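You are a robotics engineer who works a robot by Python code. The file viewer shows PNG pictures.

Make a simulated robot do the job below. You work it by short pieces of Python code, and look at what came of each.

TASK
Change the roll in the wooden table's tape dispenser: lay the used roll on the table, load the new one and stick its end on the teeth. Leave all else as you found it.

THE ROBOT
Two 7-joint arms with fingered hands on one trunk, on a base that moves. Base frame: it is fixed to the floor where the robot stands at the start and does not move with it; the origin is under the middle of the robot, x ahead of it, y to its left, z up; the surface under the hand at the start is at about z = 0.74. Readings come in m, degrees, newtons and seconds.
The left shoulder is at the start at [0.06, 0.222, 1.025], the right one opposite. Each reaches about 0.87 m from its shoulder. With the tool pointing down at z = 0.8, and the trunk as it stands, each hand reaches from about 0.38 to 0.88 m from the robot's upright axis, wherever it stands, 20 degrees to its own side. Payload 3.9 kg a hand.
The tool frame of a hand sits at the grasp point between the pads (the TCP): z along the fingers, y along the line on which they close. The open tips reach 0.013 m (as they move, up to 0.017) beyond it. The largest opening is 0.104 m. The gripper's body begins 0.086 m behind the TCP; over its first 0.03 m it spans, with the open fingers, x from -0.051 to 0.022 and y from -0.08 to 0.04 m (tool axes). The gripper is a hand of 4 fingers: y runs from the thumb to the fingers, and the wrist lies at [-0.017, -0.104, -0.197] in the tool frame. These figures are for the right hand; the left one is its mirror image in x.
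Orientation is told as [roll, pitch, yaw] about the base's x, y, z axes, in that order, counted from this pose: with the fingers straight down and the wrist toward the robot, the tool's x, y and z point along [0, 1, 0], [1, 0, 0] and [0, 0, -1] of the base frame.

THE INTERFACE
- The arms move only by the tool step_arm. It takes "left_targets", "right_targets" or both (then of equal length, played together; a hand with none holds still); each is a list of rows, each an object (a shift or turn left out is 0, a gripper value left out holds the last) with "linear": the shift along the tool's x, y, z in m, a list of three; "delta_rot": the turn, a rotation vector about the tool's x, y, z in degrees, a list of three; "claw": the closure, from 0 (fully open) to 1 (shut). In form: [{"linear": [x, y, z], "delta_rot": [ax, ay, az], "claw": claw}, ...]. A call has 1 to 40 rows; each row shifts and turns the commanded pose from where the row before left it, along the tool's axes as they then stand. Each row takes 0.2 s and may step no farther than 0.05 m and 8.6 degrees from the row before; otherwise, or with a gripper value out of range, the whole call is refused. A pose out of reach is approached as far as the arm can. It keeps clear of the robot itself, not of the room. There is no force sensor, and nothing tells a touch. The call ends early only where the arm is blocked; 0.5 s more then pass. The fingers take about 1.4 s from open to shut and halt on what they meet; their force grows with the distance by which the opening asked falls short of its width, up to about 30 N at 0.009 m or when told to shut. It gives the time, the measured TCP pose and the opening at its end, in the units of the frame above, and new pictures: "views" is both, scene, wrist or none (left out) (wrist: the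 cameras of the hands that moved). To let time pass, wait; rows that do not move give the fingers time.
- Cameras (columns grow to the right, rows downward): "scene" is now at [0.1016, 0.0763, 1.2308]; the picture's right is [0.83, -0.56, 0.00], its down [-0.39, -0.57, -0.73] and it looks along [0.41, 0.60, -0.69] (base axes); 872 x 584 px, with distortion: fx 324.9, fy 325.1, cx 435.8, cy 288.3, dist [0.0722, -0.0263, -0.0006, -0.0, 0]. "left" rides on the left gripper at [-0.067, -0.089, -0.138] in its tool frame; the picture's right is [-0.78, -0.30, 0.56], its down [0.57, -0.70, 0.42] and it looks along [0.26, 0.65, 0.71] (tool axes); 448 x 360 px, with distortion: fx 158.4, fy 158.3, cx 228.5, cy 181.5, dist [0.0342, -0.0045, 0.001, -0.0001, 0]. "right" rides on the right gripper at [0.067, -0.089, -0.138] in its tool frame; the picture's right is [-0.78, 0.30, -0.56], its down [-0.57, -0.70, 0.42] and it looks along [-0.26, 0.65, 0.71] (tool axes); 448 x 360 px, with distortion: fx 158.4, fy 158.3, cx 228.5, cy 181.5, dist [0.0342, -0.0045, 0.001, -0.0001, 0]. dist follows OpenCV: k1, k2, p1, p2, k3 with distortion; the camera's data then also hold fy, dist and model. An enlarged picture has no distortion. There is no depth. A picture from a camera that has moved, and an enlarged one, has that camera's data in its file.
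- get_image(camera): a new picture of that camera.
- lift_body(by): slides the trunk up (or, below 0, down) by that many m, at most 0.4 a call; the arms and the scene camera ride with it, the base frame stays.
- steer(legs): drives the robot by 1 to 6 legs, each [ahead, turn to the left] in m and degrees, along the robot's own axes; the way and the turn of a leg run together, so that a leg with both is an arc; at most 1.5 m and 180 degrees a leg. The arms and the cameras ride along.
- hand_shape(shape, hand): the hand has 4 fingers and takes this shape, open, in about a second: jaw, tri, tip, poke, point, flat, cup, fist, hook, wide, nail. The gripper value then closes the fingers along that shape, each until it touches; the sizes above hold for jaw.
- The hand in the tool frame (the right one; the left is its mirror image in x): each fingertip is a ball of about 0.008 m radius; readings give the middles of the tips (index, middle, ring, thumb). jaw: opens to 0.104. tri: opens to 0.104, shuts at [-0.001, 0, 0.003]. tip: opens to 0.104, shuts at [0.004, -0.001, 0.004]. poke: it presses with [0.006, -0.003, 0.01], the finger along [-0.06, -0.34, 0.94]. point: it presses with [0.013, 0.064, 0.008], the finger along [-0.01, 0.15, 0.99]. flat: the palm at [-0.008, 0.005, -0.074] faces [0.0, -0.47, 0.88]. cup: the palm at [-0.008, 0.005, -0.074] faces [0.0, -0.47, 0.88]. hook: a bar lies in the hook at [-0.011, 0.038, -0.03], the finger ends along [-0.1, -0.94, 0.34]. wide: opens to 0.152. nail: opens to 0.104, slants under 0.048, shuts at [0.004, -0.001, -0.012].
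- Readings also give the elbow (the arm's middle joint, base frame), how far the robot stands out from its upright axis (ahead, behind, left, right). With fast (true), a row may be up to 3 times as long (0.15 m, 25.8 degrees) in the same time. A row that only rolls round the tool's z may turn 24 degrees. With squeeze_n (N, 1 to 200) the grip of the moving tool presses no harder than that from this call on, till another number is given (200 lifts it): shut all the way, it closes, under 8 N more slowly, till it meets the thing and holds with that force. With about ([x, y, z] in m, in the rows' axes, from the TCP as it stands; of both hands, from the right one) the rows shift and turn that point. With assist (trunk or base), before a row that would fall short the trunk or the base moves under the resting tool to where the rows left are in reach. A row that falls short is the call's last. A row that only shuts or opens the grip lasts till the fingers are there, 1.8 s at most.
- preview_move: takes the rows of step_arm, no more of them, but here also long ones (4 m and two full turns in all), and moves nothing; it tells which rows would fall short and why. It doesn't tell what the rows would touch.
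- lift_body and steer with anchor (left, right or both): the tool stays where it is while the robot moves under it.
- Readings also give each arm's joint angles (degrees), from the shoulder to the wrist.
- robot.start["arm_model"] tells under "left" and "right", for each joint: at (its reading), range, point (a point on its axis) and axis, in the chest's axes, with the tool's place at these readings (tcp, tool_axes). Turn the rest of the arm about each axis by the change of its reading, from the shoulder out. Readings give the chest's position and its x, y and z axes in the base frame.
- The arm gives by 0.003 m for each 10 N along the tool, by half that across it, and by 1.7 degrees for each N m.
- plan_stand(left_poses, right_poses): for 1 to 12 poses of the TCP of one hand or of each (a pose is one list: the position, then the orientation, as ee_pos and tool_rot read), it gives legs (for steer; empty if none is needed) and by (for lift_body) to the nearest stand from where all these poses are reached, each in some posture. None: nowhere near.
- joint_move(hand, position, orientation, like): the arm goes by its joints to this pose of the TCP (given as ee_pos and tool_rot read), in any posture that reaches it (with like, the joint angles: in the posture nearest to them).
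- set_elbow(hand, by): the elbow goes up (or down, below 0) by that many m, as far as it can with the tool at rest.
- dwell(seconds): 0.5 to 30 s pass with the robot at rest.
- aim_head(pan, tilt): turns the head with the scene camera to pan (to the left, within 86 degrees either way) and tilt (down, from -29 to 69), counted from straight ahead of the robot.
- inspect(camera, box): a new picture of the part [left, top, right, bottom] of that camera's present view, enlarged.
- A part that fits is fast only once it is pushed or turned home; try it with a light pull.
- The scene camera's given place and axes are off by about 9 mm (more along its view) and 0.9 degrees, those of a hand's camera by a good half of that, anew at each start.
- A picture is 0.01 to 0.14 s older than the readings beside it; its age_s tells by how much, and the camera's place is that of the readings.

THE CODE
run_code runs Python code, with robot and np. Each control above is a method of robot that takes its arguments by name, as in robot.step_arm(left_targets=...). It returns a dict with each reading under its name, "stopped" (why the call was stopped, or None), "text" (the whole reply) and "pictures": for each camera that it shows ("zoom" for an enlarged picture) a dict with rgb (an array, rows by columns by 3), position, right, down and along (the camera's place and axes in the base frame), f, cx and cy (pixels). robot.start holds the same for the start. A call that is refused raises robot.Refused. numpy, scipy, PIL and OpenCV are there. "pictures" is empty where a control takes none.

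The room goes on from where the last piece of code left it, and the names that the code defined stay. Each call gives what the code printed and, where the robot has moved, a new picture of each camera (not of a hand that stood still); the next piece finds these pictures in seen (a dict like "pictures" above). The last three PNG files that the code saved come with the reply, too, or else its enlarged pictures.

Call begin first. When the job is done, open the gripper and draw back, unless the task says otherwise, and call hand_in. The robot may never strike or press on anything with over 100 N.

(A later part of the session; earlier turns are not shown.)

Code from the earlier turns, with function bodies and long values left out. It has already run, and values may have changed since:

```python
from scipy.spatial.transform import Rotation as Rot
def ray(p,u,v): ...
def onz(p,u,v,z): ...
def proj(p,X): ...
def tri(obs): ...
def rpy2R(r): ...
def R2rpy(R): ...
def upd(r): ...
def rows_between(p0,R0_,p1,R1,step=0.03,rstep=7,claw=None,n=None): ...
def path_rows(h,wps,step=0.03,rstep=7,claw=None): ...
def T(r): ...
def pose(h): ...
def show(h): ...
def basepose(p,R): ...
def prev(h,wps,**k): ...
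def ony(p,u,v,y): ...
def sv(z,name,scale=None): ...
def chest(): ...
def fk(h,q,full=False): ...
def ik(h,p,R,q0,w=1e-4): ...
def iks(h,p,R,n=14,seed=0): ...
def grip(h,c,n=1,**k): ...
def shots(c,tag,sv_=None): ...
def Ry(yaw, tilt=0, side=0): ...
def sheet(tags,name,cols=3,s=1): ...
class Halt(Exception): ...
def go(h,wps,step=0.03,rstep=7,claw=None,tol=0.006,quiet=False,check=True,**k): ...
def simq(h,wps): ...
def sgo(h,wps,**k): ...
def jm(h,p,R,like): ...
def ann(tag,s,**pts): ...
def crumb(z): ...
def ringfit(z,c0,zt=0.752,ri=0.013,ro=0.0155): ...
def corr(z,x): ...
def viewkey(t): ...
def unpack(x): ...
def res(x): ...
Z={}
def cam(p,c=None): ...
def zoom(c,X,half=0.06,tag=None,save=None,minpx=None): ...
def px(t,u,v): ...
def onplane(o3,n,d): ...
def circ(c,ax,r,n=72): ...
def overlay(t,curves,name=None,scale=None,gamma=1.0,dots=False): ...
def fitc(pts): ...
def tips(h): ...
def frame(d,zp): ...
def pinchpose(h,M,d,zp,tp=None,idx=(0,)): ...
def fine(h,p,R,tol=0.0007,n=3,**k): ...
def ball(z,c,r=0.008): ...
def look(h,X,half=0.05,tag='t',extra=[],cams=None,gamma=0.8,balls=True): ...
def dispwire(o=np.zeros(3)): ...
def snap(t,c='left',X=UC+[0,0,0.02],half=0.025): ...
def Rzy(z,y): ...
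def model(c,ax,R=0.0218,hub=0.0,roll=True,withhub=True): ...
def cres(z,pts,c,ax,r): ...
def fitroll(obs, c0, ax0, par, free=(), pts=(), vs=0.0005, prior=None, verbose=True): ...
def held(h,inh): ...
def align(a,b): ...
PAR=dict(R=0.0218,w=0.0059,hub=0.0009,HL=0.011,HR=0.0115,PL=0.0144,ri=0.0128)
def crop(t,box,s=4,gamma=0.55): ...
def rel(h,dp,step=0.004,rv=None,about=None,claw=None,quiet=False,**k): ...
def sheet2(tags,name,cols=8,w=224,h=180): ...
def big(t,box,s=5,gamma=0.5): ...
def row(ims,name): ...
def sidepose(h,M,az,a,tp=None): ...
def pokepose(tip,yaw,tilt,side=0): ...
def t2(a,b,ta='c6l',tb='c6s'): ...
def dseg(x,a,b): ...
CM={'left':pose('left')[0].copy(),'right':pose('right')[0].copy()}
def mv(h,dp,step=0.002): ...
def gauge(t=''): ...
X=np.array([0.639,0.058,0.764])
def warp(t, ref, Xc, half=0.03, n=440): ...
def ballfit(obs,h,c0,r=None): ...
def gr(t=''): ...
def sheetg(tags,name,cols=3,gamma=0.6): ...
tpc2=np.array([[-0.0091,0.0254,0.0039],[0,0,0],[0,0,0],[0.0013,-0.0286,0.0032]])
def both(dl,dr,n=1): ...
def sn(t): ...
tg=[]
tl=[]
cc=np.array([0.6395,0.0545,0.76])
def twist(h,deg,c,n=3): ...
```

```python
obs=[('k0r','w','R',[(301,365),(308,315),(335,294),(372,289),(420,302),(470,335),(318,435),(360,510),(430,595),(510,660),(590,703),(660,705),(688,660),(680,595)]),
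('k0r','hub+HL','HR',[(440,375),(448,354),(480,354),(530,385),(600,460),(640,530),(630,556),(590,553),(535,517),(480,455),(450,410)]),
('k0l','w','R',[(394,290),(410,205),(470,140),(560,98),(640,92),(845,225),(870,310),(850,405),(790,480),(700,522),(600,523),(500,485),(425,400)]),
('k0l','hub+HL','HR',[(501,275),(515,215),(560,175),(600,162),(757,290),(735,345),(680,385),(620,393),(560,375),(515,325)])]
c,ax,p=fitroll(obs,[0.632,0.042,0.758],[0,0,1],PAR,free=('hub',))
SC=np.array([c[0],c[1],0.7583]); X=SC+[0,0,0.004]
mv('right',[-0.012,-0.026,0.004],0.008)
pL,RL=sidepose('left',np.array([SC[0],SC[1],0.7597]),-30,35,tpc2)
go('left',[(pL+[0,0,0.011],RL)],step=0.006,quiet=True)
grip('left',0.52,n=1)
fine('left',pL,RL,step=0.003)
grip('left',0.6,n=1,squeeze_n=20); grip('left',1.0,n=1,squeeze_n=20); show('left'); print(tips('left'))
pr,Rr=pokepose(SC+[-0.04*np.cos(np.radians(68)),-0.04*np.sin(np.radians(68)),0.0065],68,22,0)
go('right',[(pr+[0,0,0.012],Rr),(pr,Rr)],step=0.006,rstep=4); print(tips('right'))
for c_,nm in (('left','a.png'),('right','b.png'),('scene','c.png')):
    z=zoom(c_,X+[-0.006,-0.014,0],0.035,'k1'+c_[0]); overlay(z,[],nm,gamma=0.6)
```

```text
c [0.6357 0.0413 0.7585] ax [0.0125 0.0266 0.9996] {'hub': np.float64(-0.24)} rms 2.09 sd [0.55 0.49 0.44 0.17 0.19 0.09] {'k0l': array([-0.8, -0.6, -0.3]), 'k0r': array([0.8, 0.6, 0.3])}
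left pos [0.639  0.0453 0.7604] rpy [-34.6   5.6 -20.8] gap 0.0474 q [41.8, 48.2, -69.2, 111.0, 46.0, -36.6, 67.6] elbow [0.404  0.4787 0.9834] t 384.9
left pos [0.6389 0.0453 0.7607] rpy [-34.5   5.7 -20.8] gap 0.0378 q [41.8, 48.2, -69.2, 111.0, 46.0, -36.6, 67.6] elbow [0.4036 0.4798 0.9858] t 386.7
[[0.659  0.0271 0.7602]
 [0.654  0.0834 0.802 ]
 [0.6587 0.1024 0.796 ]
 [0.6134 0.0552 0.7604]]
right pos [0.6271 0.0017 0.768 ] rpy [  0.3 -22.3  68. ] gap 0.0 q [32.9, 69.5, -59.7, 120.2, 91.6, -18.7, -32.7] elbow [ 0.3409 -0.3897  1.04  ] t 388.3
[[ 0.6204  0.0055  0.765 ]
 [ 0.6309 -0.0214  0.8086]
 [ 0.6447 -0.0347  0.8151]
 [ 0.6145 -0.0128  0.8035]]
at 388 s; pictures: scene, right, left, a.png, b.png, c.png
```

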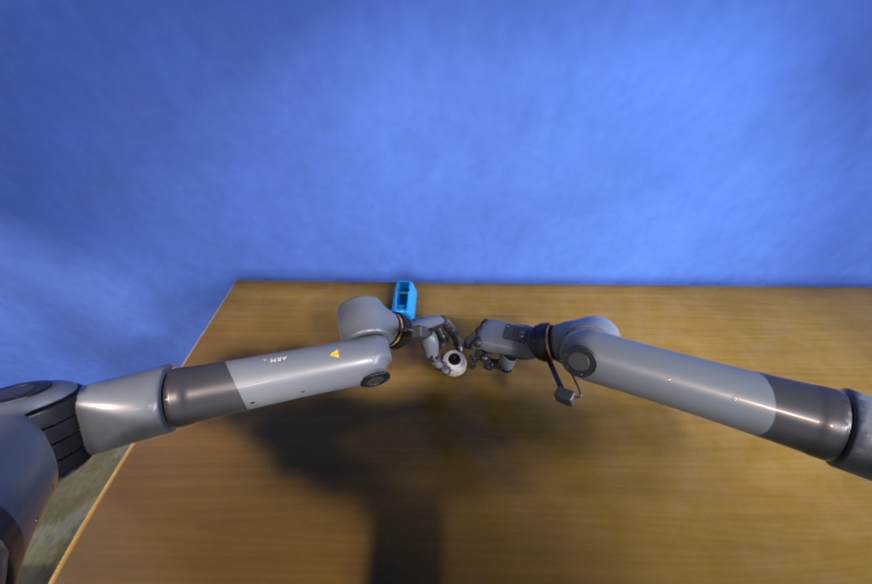

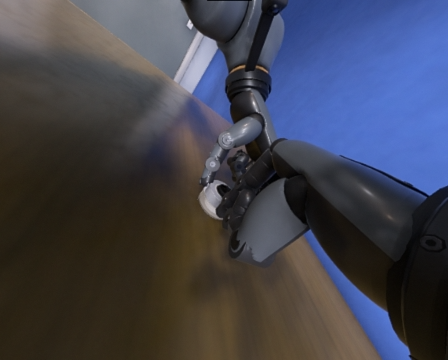

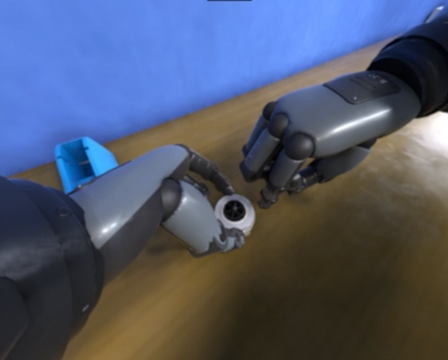

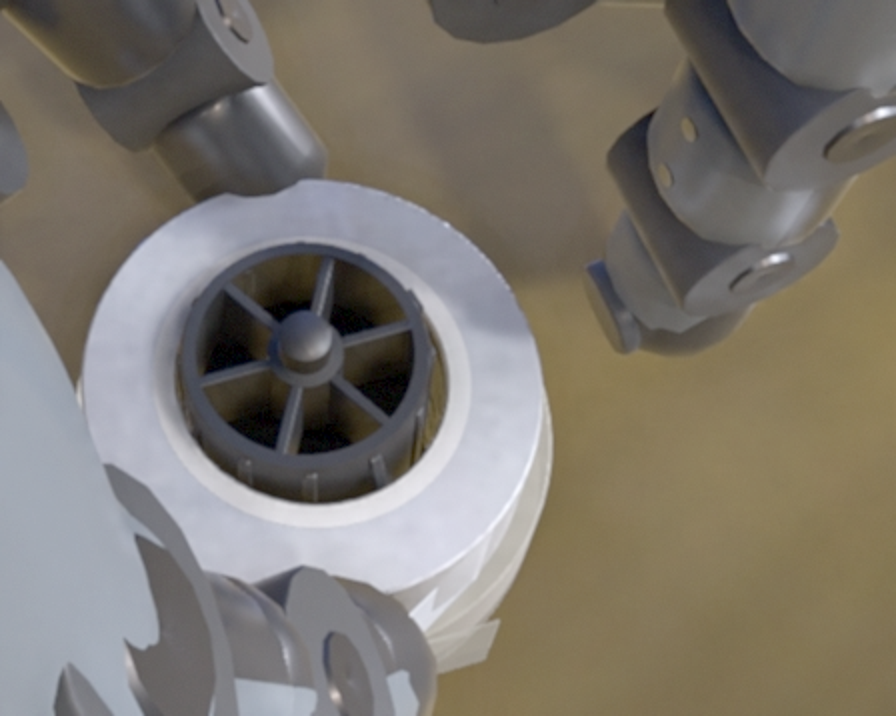

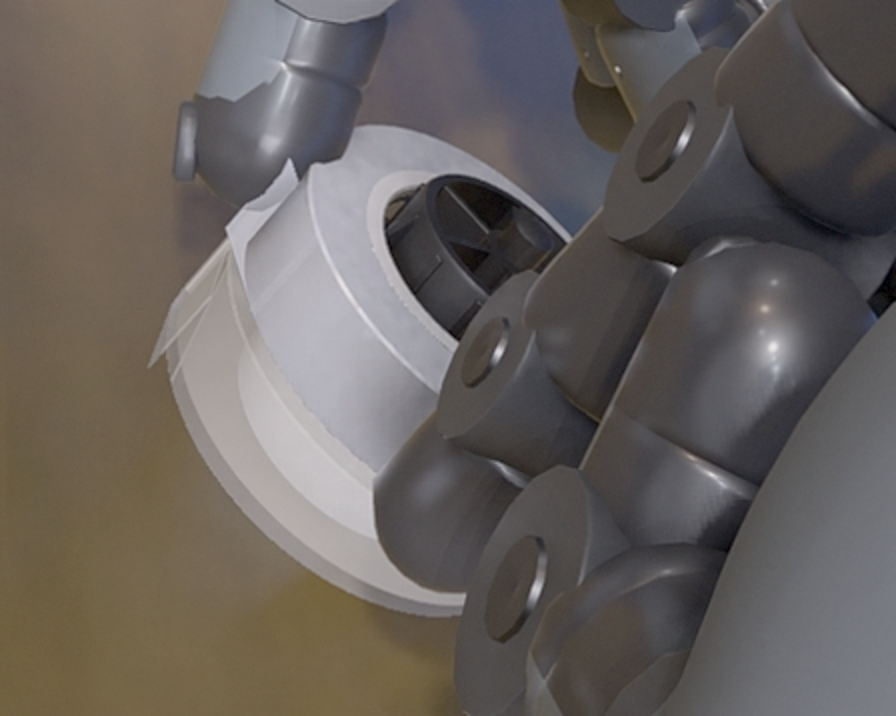

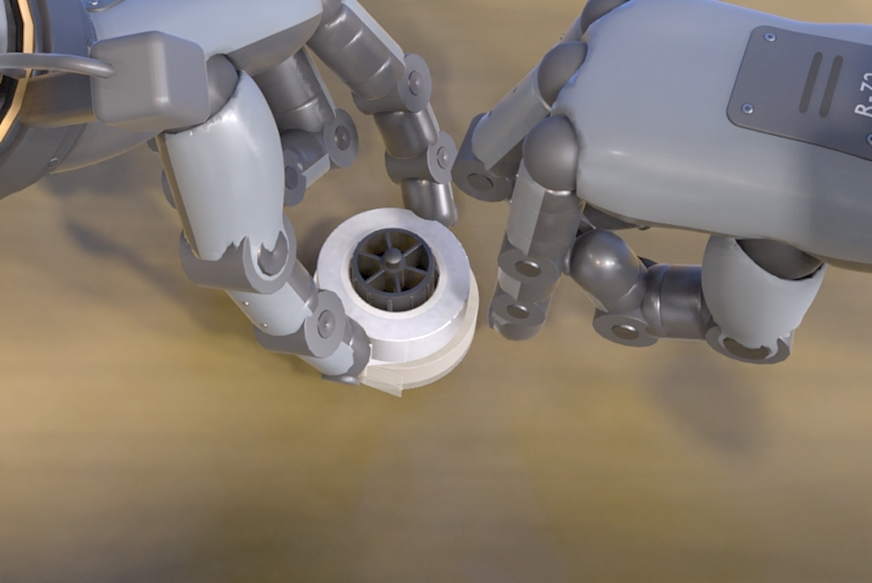

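```python
CM={'left':pose('left')[0].copy(),'right':pose('right')[0].copy()}
e68=np.array([np.cos(np.radians(68)),np.sin(np.radians(68)),0])
mv('right',e68*0.0075+[0,0,-0.001],0.002); gauge()
for c_,nm in (('left','a.png'),('scene','b.png')):
    z=zoom(c_,X+[-0.006,-0.014,0],0.025,'k2'+c_[0]); overlay(z,[],nm,gamma=0.6)
```

```text
L [-0.1  0.   0.3] z 0.7603 tips [0.7599 0.7614] | R [0.  1.1 1. ] tip [0.6232 0.0113 0.763 ]
at 389 s; pictures: scene, right, a.png, b.png
```

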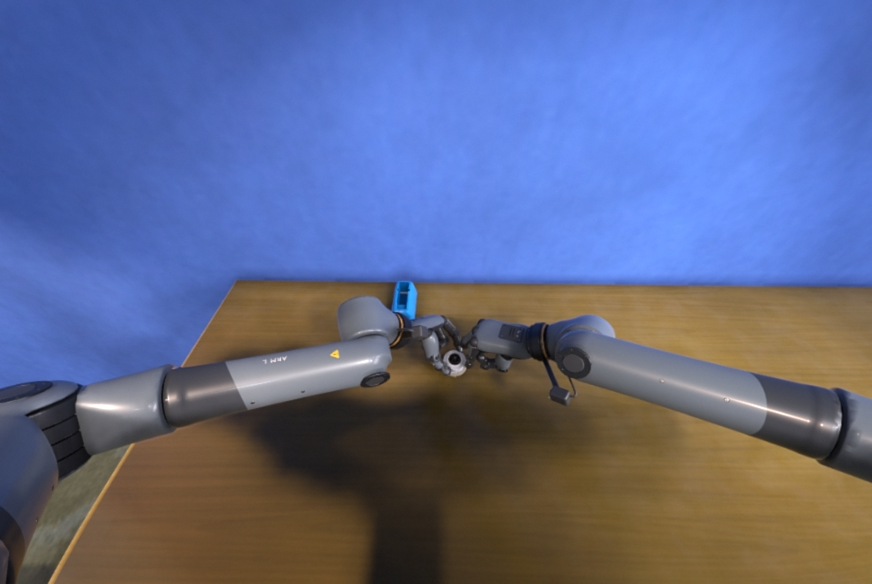

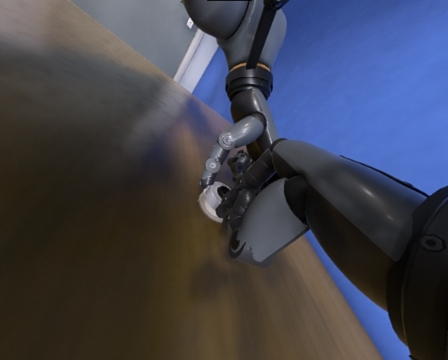

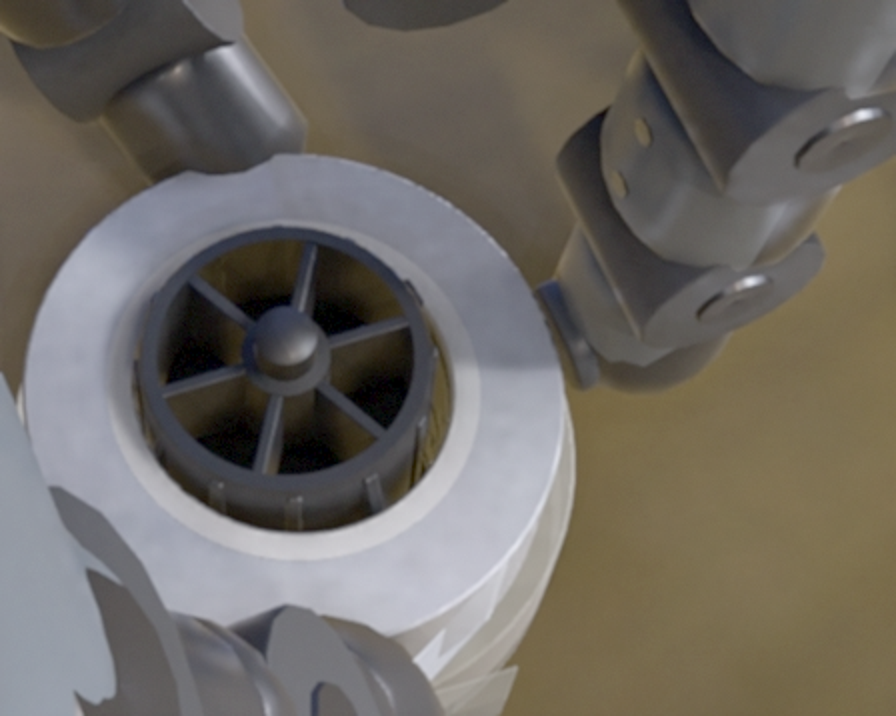

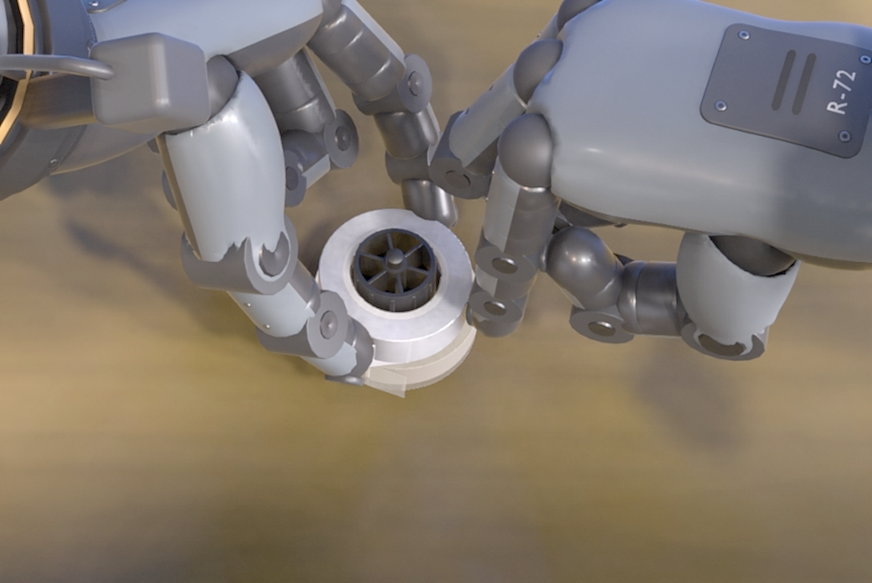

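```python
tg=[]; tl=[]
def sn2(t):
    zoom('right',X,0.03,t+'r'); zoom('left',X+[-0.003,-0.008,0],0.025,t+'l'); tg.append(t+'r'); tl.append(t+'l')
mv('right',e68*0.0012+[0,0,-0.002],0.001); gauge(); sn2('l0')
for i in range(3):
    both([0,0,0.0017],[0,0,0]); gauge(); sn2('l%d'%(i+1))
sheetg(tg+tl,'a.png',4)
z=zoom('scene',X,0.03,'l3s'); overlay(z,[],'b.png',gamma=0.7)
```

```text
L [-0.1  0.1  0.3] z 0.7603 tips [0.7599 0.7614] | R [ 0.2  1.3 -1.1] tip [0.6241 0.0122 0.7633]
 L [-0.2 -0.3  0.7] z 0.7616 tips [0.7612 0.7627] | R [ 0.3  1.2 -1. ] tip [0.624  0.0122 0.7632]
 L [-0.8 -0.4 -0.7] z 0.7647 tips [0.7642 0.7658] | R [ 0.4  1.3 -1.1] tip [0.6237 0.0125 0.7636]
 L [-0.1 -0.2 -0.8] z 0.7665 tips [0.766  0.7661] | R [ 0.4  1.3 -1.1] tip [0.6231 0.0108 0.7639]
at 393 s; pictures: scene, left, a.png, b.png
```

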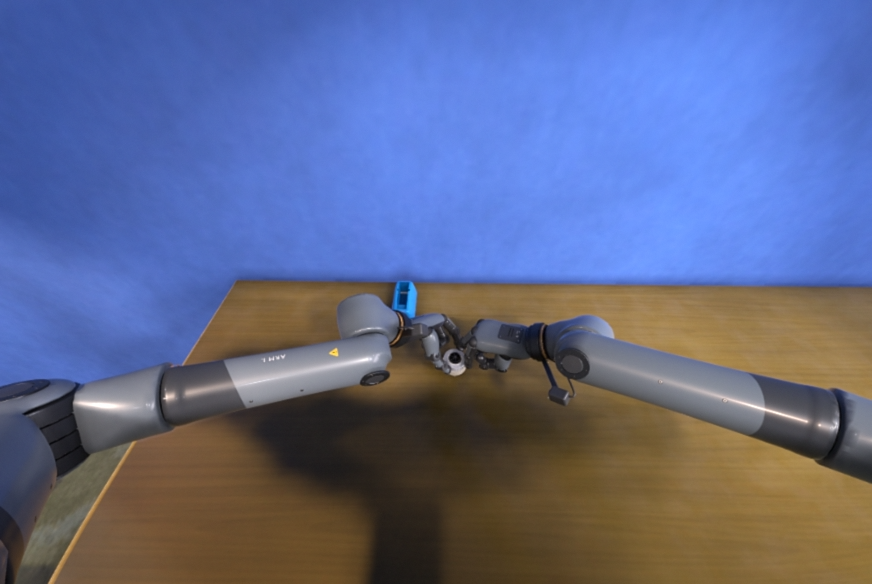

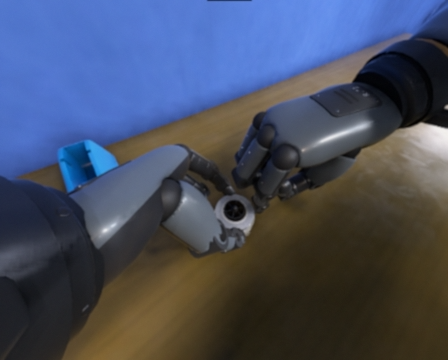

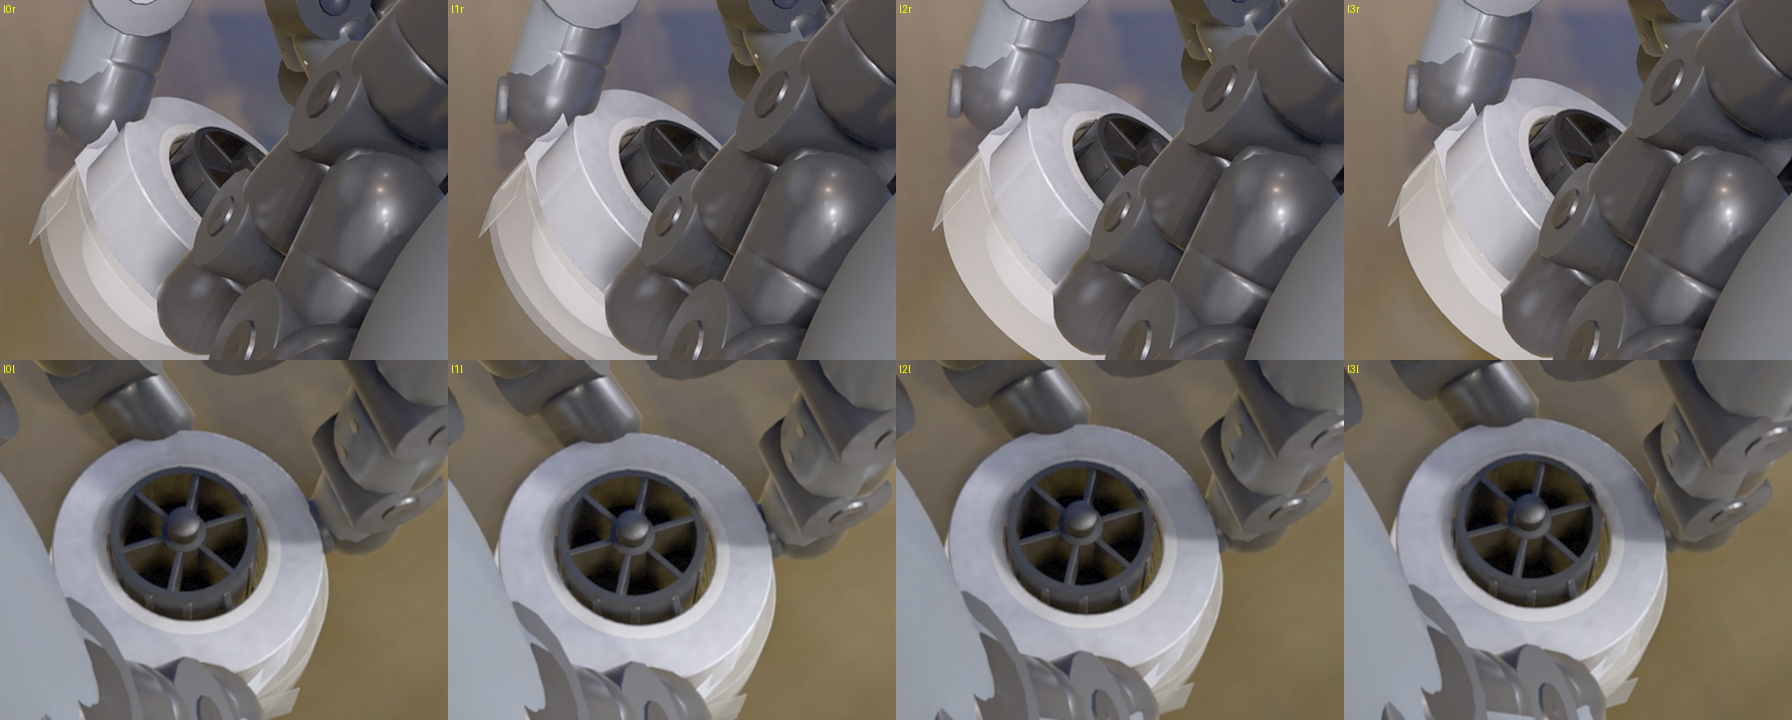

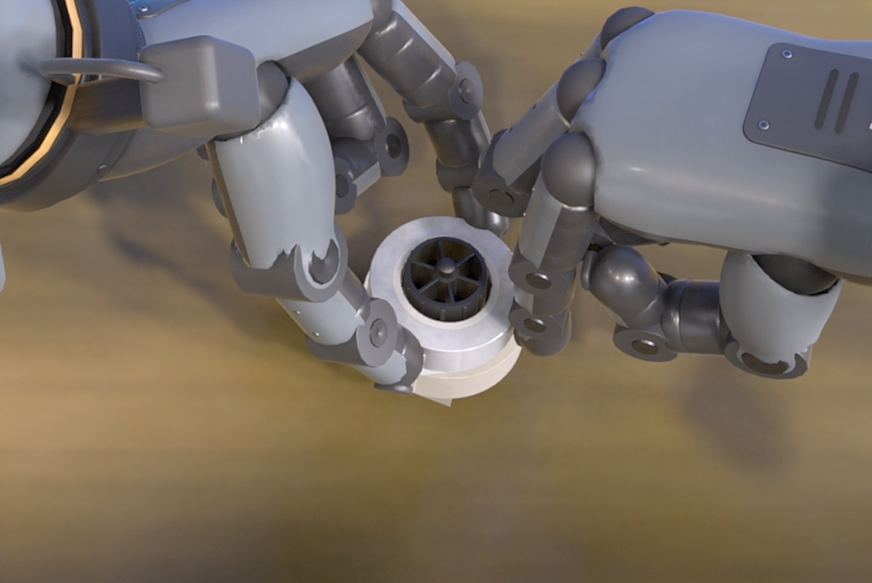

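```python
tg=[]; tl=[]
for i in range(3):
    both([0,0,0],e68*0.0007+[0,0,-0.0016]); gauge(); sn2('m%d'%i)
sheetg(tg+tl,'a.png',3)
z=zoom('scene',X,0.03,'m3s'); overlay(z,[],'b.png',gamma=0.7)
```

```text
L [-0.3 -0.4 -0.8] z 0.7665 tips [0.7661 0.766 ] | R [ 0.3  1.1 -0.3] tip [0.6231 0.0108 0.7619]
 L [-0.  -0.1 -0.9] z 0.7666 tips [0.7662 0.7673] | R [ 0.6  1.6 -0.7] tip [0.6234 0.0084 0.7603]
 L [-0.3 -0.5 -0.8] z 0.7665 tips [0.7661 0.7672] | R [-0.2  1.4 -0.7] tip [0.6242 0.0121 0.7582]
at 395 s; pictures: scene, right, a.png, b.png
```

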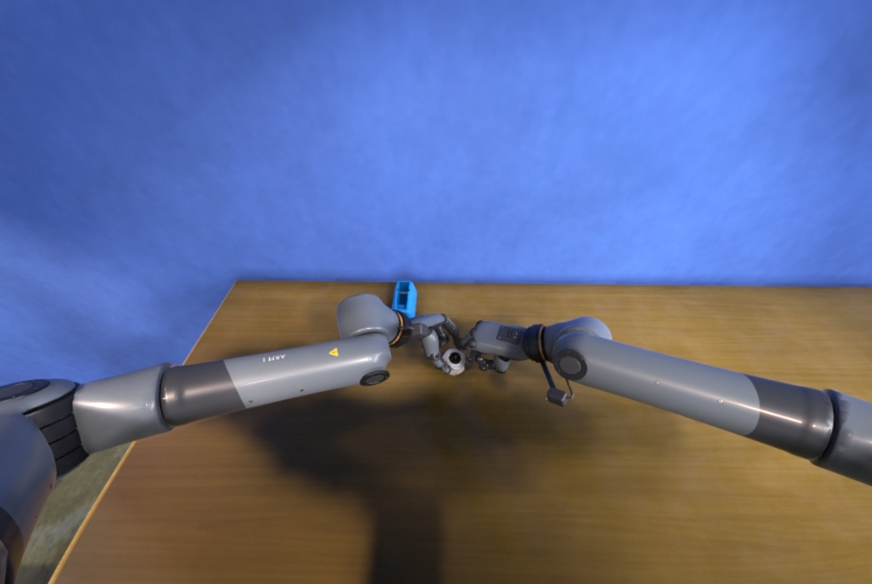

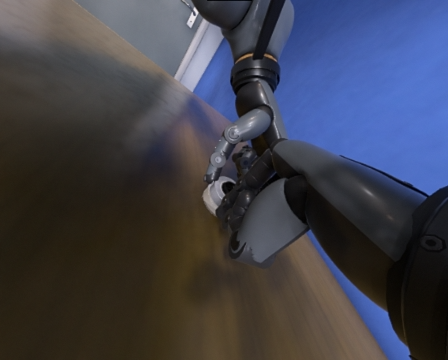

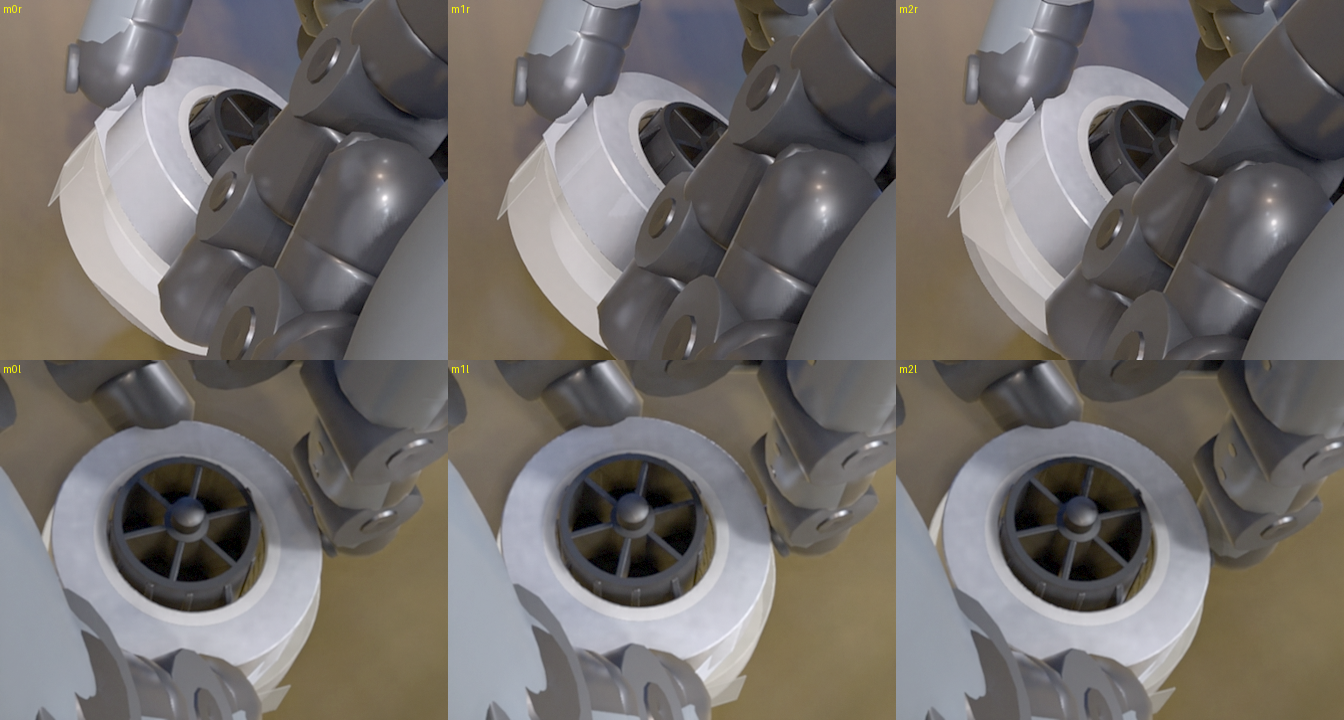

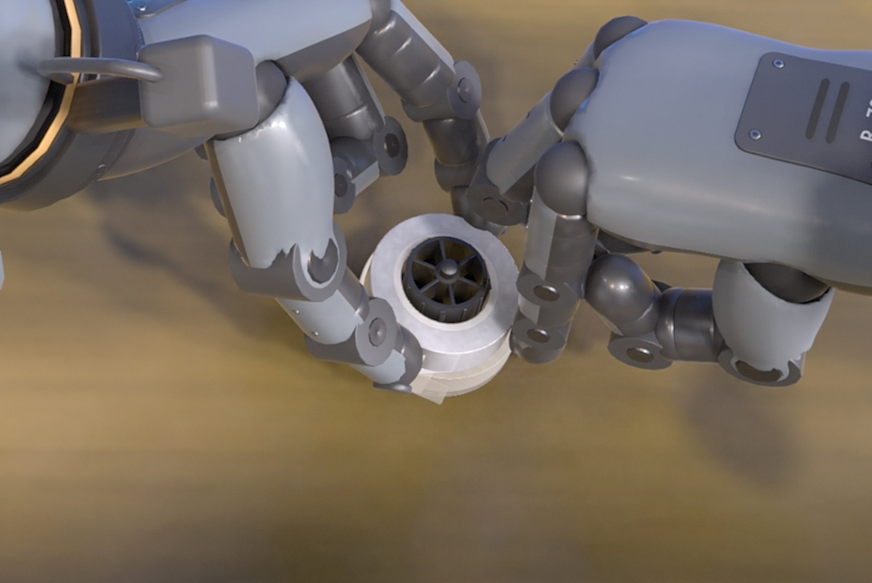

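```python
mv('right',-e68*0.008+[0,0,0.004],0.003)
mv('left',[0,0,-0.0058],0.0015); gauge()
row([overlay('r_d_3',[],gamma=0.5),overlay('r_d_15',[],gamma=0.5)],'a.png')
row([overlay('q0',[],gamma=0.6),overlay('q4',[],gamma=0.6)],'b.png')
row([overlay('h4_r',[],gamma=0.6),overlay('v1r',[],gamma=0.6)],'c.png')
```

```text
L [0.  0.6 0. ] z 0.7599 tips [0.7595 0.7606] | R [-0.2  1.4  1.2] tip [0.622  0.0063 0.7608]
at 397 s; pictures: scene, right, left, a.png, b.png, c.png
```

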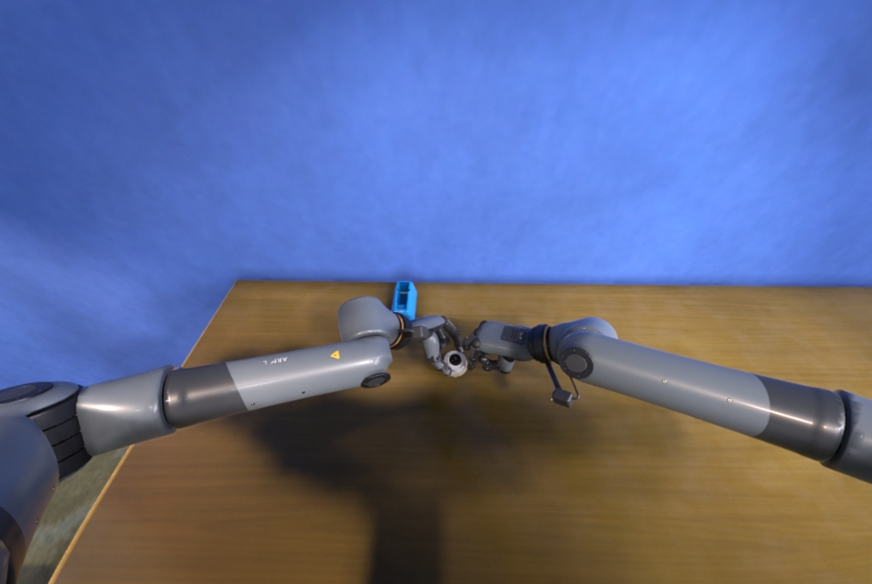

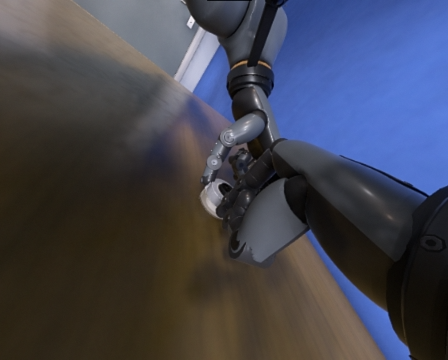

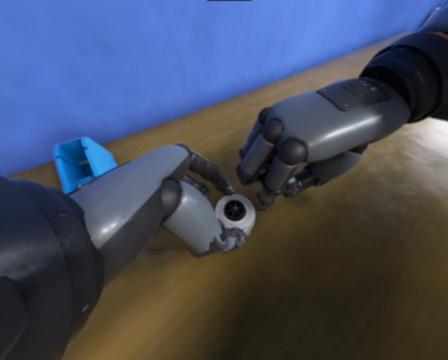

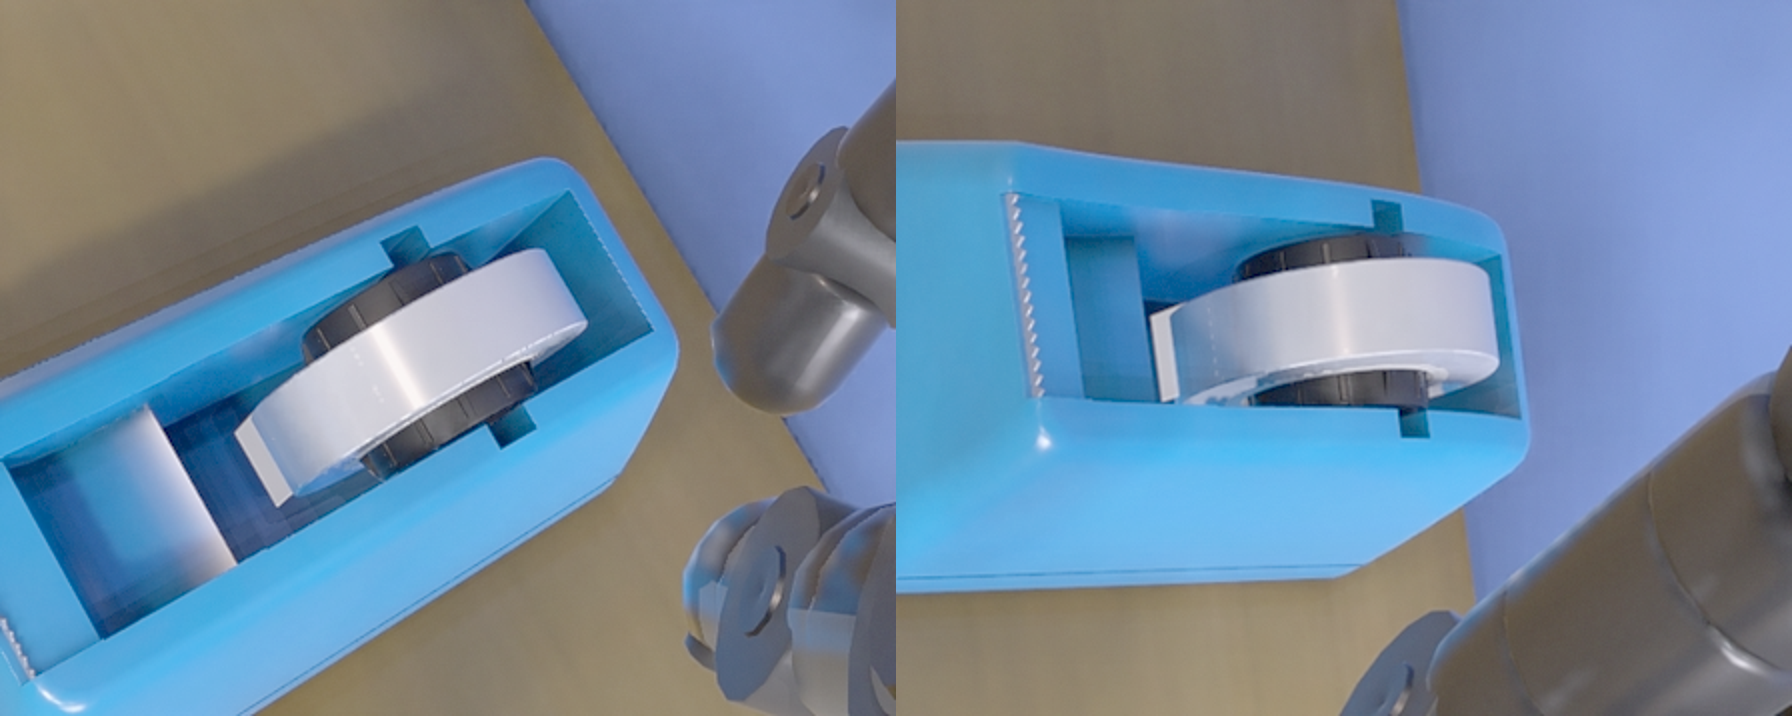

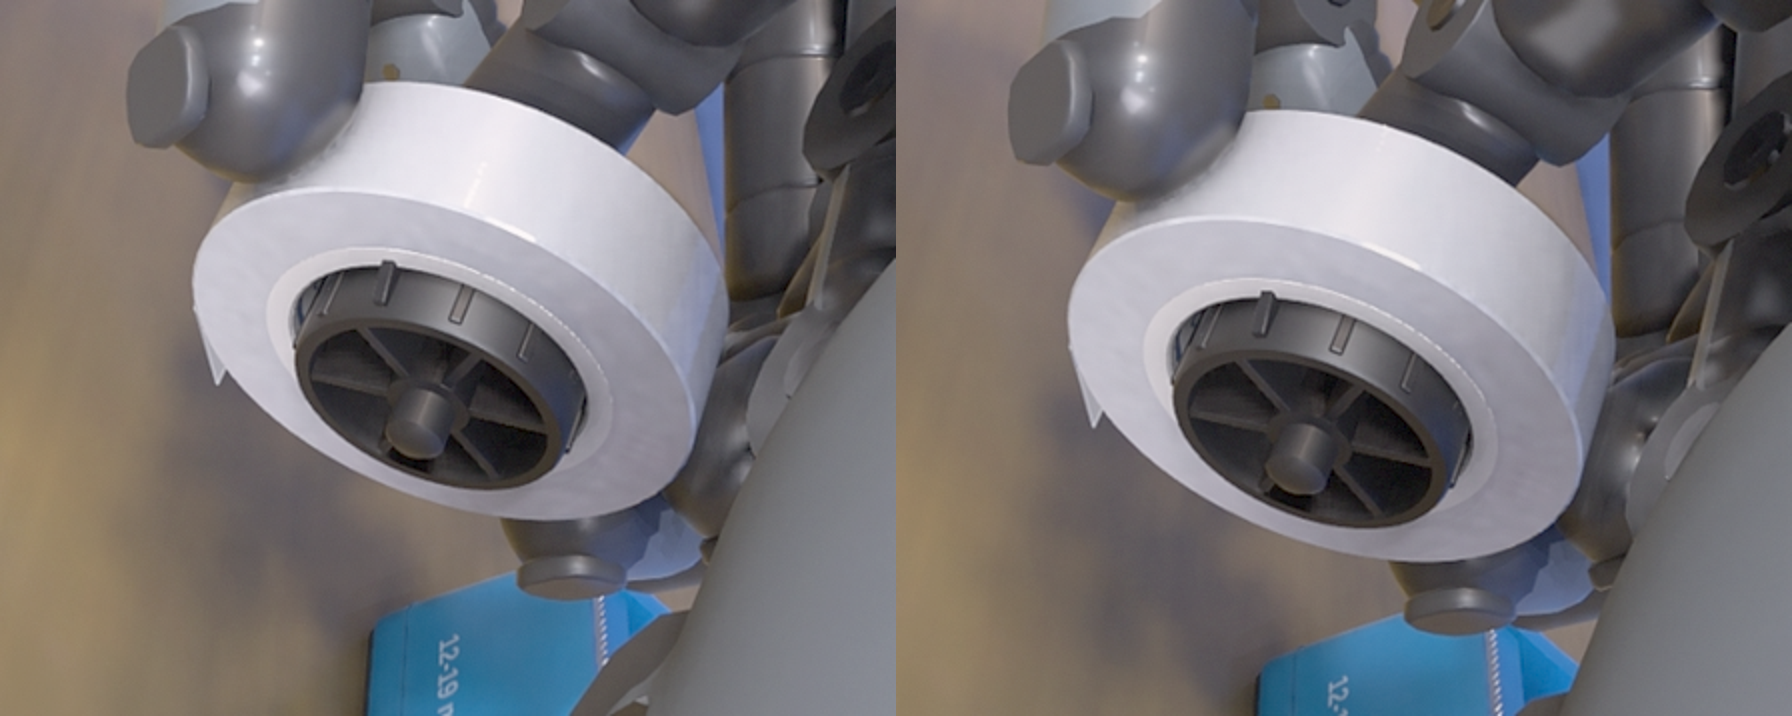

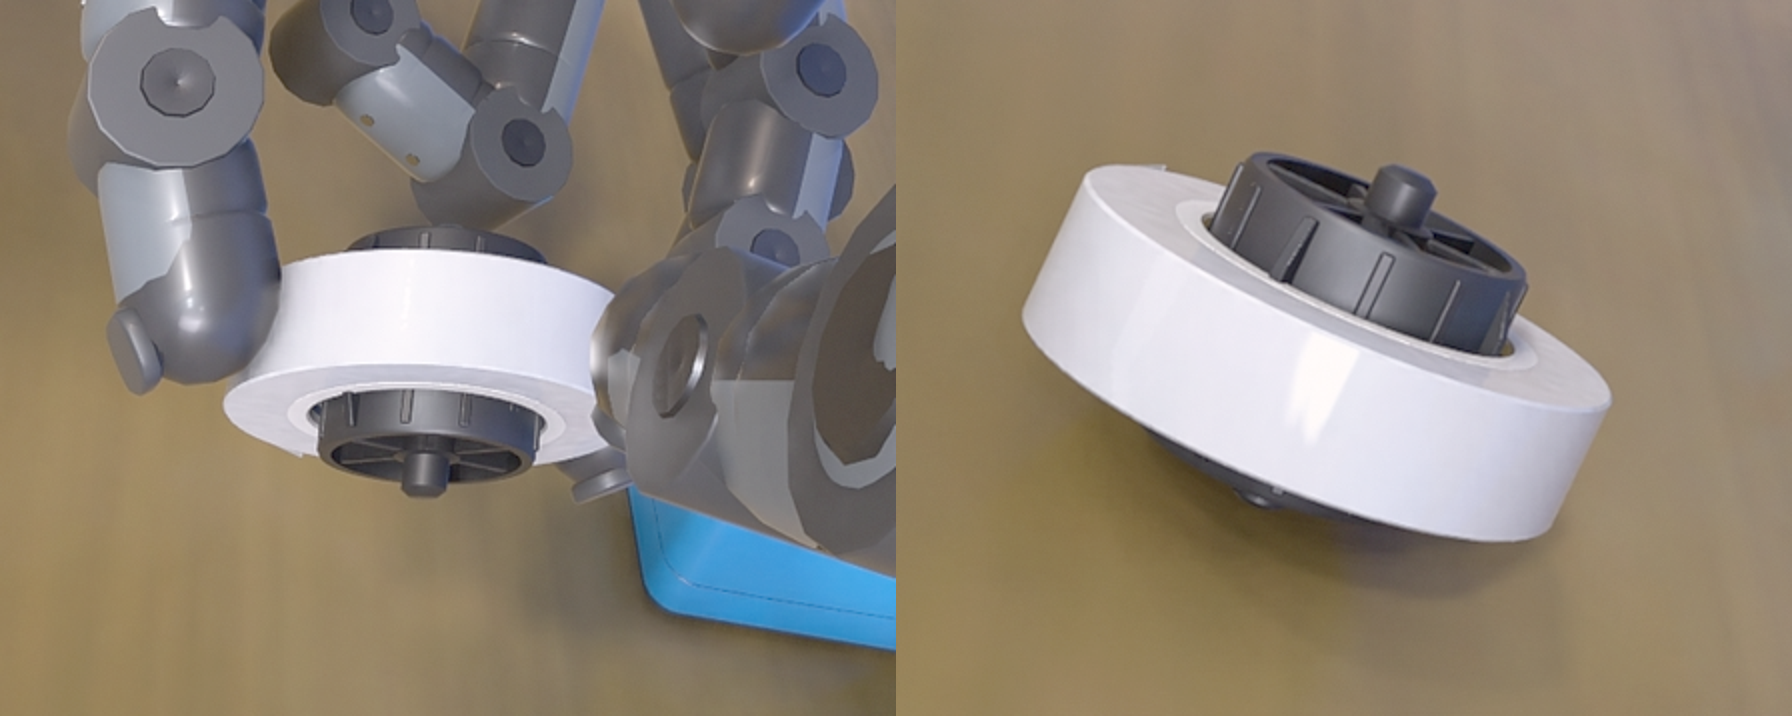

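```python
def fit1(t,obs,pts,ax0,c0,free):
    return fitroll([(t,)+o for o in obs],c0,ax0,PAR,free=free,pts=[(t,)+q for q in pts],vs=0.0001,prior=50)
def guess(t,uv,d):
    o,dd=ray(*px(t,*uv)); return o+dd/np.linalg.norm(dd)*d
o1=[('-w','R',[(224,405),(250,383),(300,371),(400,365),(500,372),(570,388),(260,438),(310,453),(560,462)]),
('w','R',[(290,262),(360,252),(440,250),(520,258),(580,278)]),
('hub-HL','HR',[(318,450),(335,436),(380,430),(430,430),(490,436),(533,455),(520,475),(470,483),(380,478),(335,465)]),
('hub+HL','HR',[(350,245),(380,231),(440,226),(500,235),(540,252)])]
z=Z['h4_r']; f2=z['f']*2
ax0=-z['down']*0.97+z['along']*0.22
fit1('h4_r',o1,[],ax0,guess('h4_r',(432,360),0.0222*f2/207),('hub','HL','w','HR'))
o2=[('w','R',[(187,180),(210,166),(250,167),(320,183),(225,232),(300,284),(420,345),(550,392),(660,410),(714,398),(690,358),(640,325)]),
('-w','R',[(128,320),(180,378),(300,450),(450,510),(580,540),(650,535)]),
('hub+HL','HR',[(350,157),(370,153),(420,160),(560,222),(625,268),(620,280),(560,272),(480,245),(400,203),(362,175)]),
('hub-HL','HR',[(265,440),(330,478),(400,503),(470,520)])]
z=Z['v1r']; f2=z['f']*2
fit1('v1r',o2,[],[0.1,-0.2,0.95],guess('v1r',(420,355),0.0222*f2/285),('hub','HL','w','HR'))
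o3=[('-w','R',[(192,285),(215,225),(290,192),(380,192),(480,220),(580,280),(660,360),(695,430),(680,485),(620,515),(540,519),(420,492),(300,425),(220,350)]),
('w','R',[(380,83),(450,86),(550,112),(650,172),(705,240)]),
('hub-HL','HR',[(296,362),(320,328),(380,317),(450,333),(520,377),(560,432),(545,475),(490,490),(420,475),(340,432)])]
z=Z['q0']; f2=z['f']*2
fit1('q0',o3,[],-z['down']*0.75+z['right']*0.3+z['along']*0.55,guess('q0',(465,310),0.0222*f2/265),('hub','w','HR'))
```

```text
c [0.6466 0.0775 0.8432] ax [-0.2026  0.596   0.777 ] {'hub': np.float64(0.09), 'HL': np.float64(11.38), 'w': np.float64(6.72), 'HR': np.float64(11.59)} rms 1.42 sd [0.62 1.17 1.23 0.21 0.19 0.1  0.11 0.09 0.13] {'h4_r': array([ 0.,  0., -0.])}
c [0.6473 0.0278 0.7534] ax [-0.0665  0.3403  0.938 ] {'hub': np.float64(1.14), 'HL': np.float64(10.81), 'w': np.float64(5.51), 'HR': np.float64(11.92)} rms 1.31 sd [0.22 0.57 0.39 0.18 0.2  0.07 0.07 0.06 0.11] {'v1r': array([ 0.,  0., -0.])}
c [0.6494 0.0795 0.839 ] ax [-0.0197  0.8813  0.4722] {'hub': np.float64(1.3), 'w': np.float64(5.92), 'HR': np.float64(11.73)} rms 1.7 sd [0.33 0.56 0.27 0.22 0.23 0.11 0.08 0.09] {'q0': array([ 0.,  0., -0.])}
at 397 s; pictures: none, as the robot has not moved
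```

```python
mv('right',[0,0,0.028],0.008)
zoom('left',X,0.03,'n0l'); zoom('scene',X,0.03,'n0s')
pr,Rr=pokepose(SC+[-0.005,-0.013,0.03],66,30,-5)
go('right',[(pr,Rr)],step=0.008,rstep=4)
for c_,nm in (('left','a.png'),('right','b.png'),('scene','c.png')):
    z=zoom(c_,X+[0,0,0.004],0.03,'n1'+c_[0]); overlay(z,[],nm,gamma=0.6)
```

```text
right pos [0.6357 0.0237 0.7916] rpy [ -5. -30.  66.] gap 0.0 q [24.3, 66.1, -55.8, 123.0, 65.8, -10.6, -15.8] elbow [ 0.3219 -0.3885  1.0105] t 398.9
at 399 s; pictures: scene, right, a.png, b.png, c.png
```

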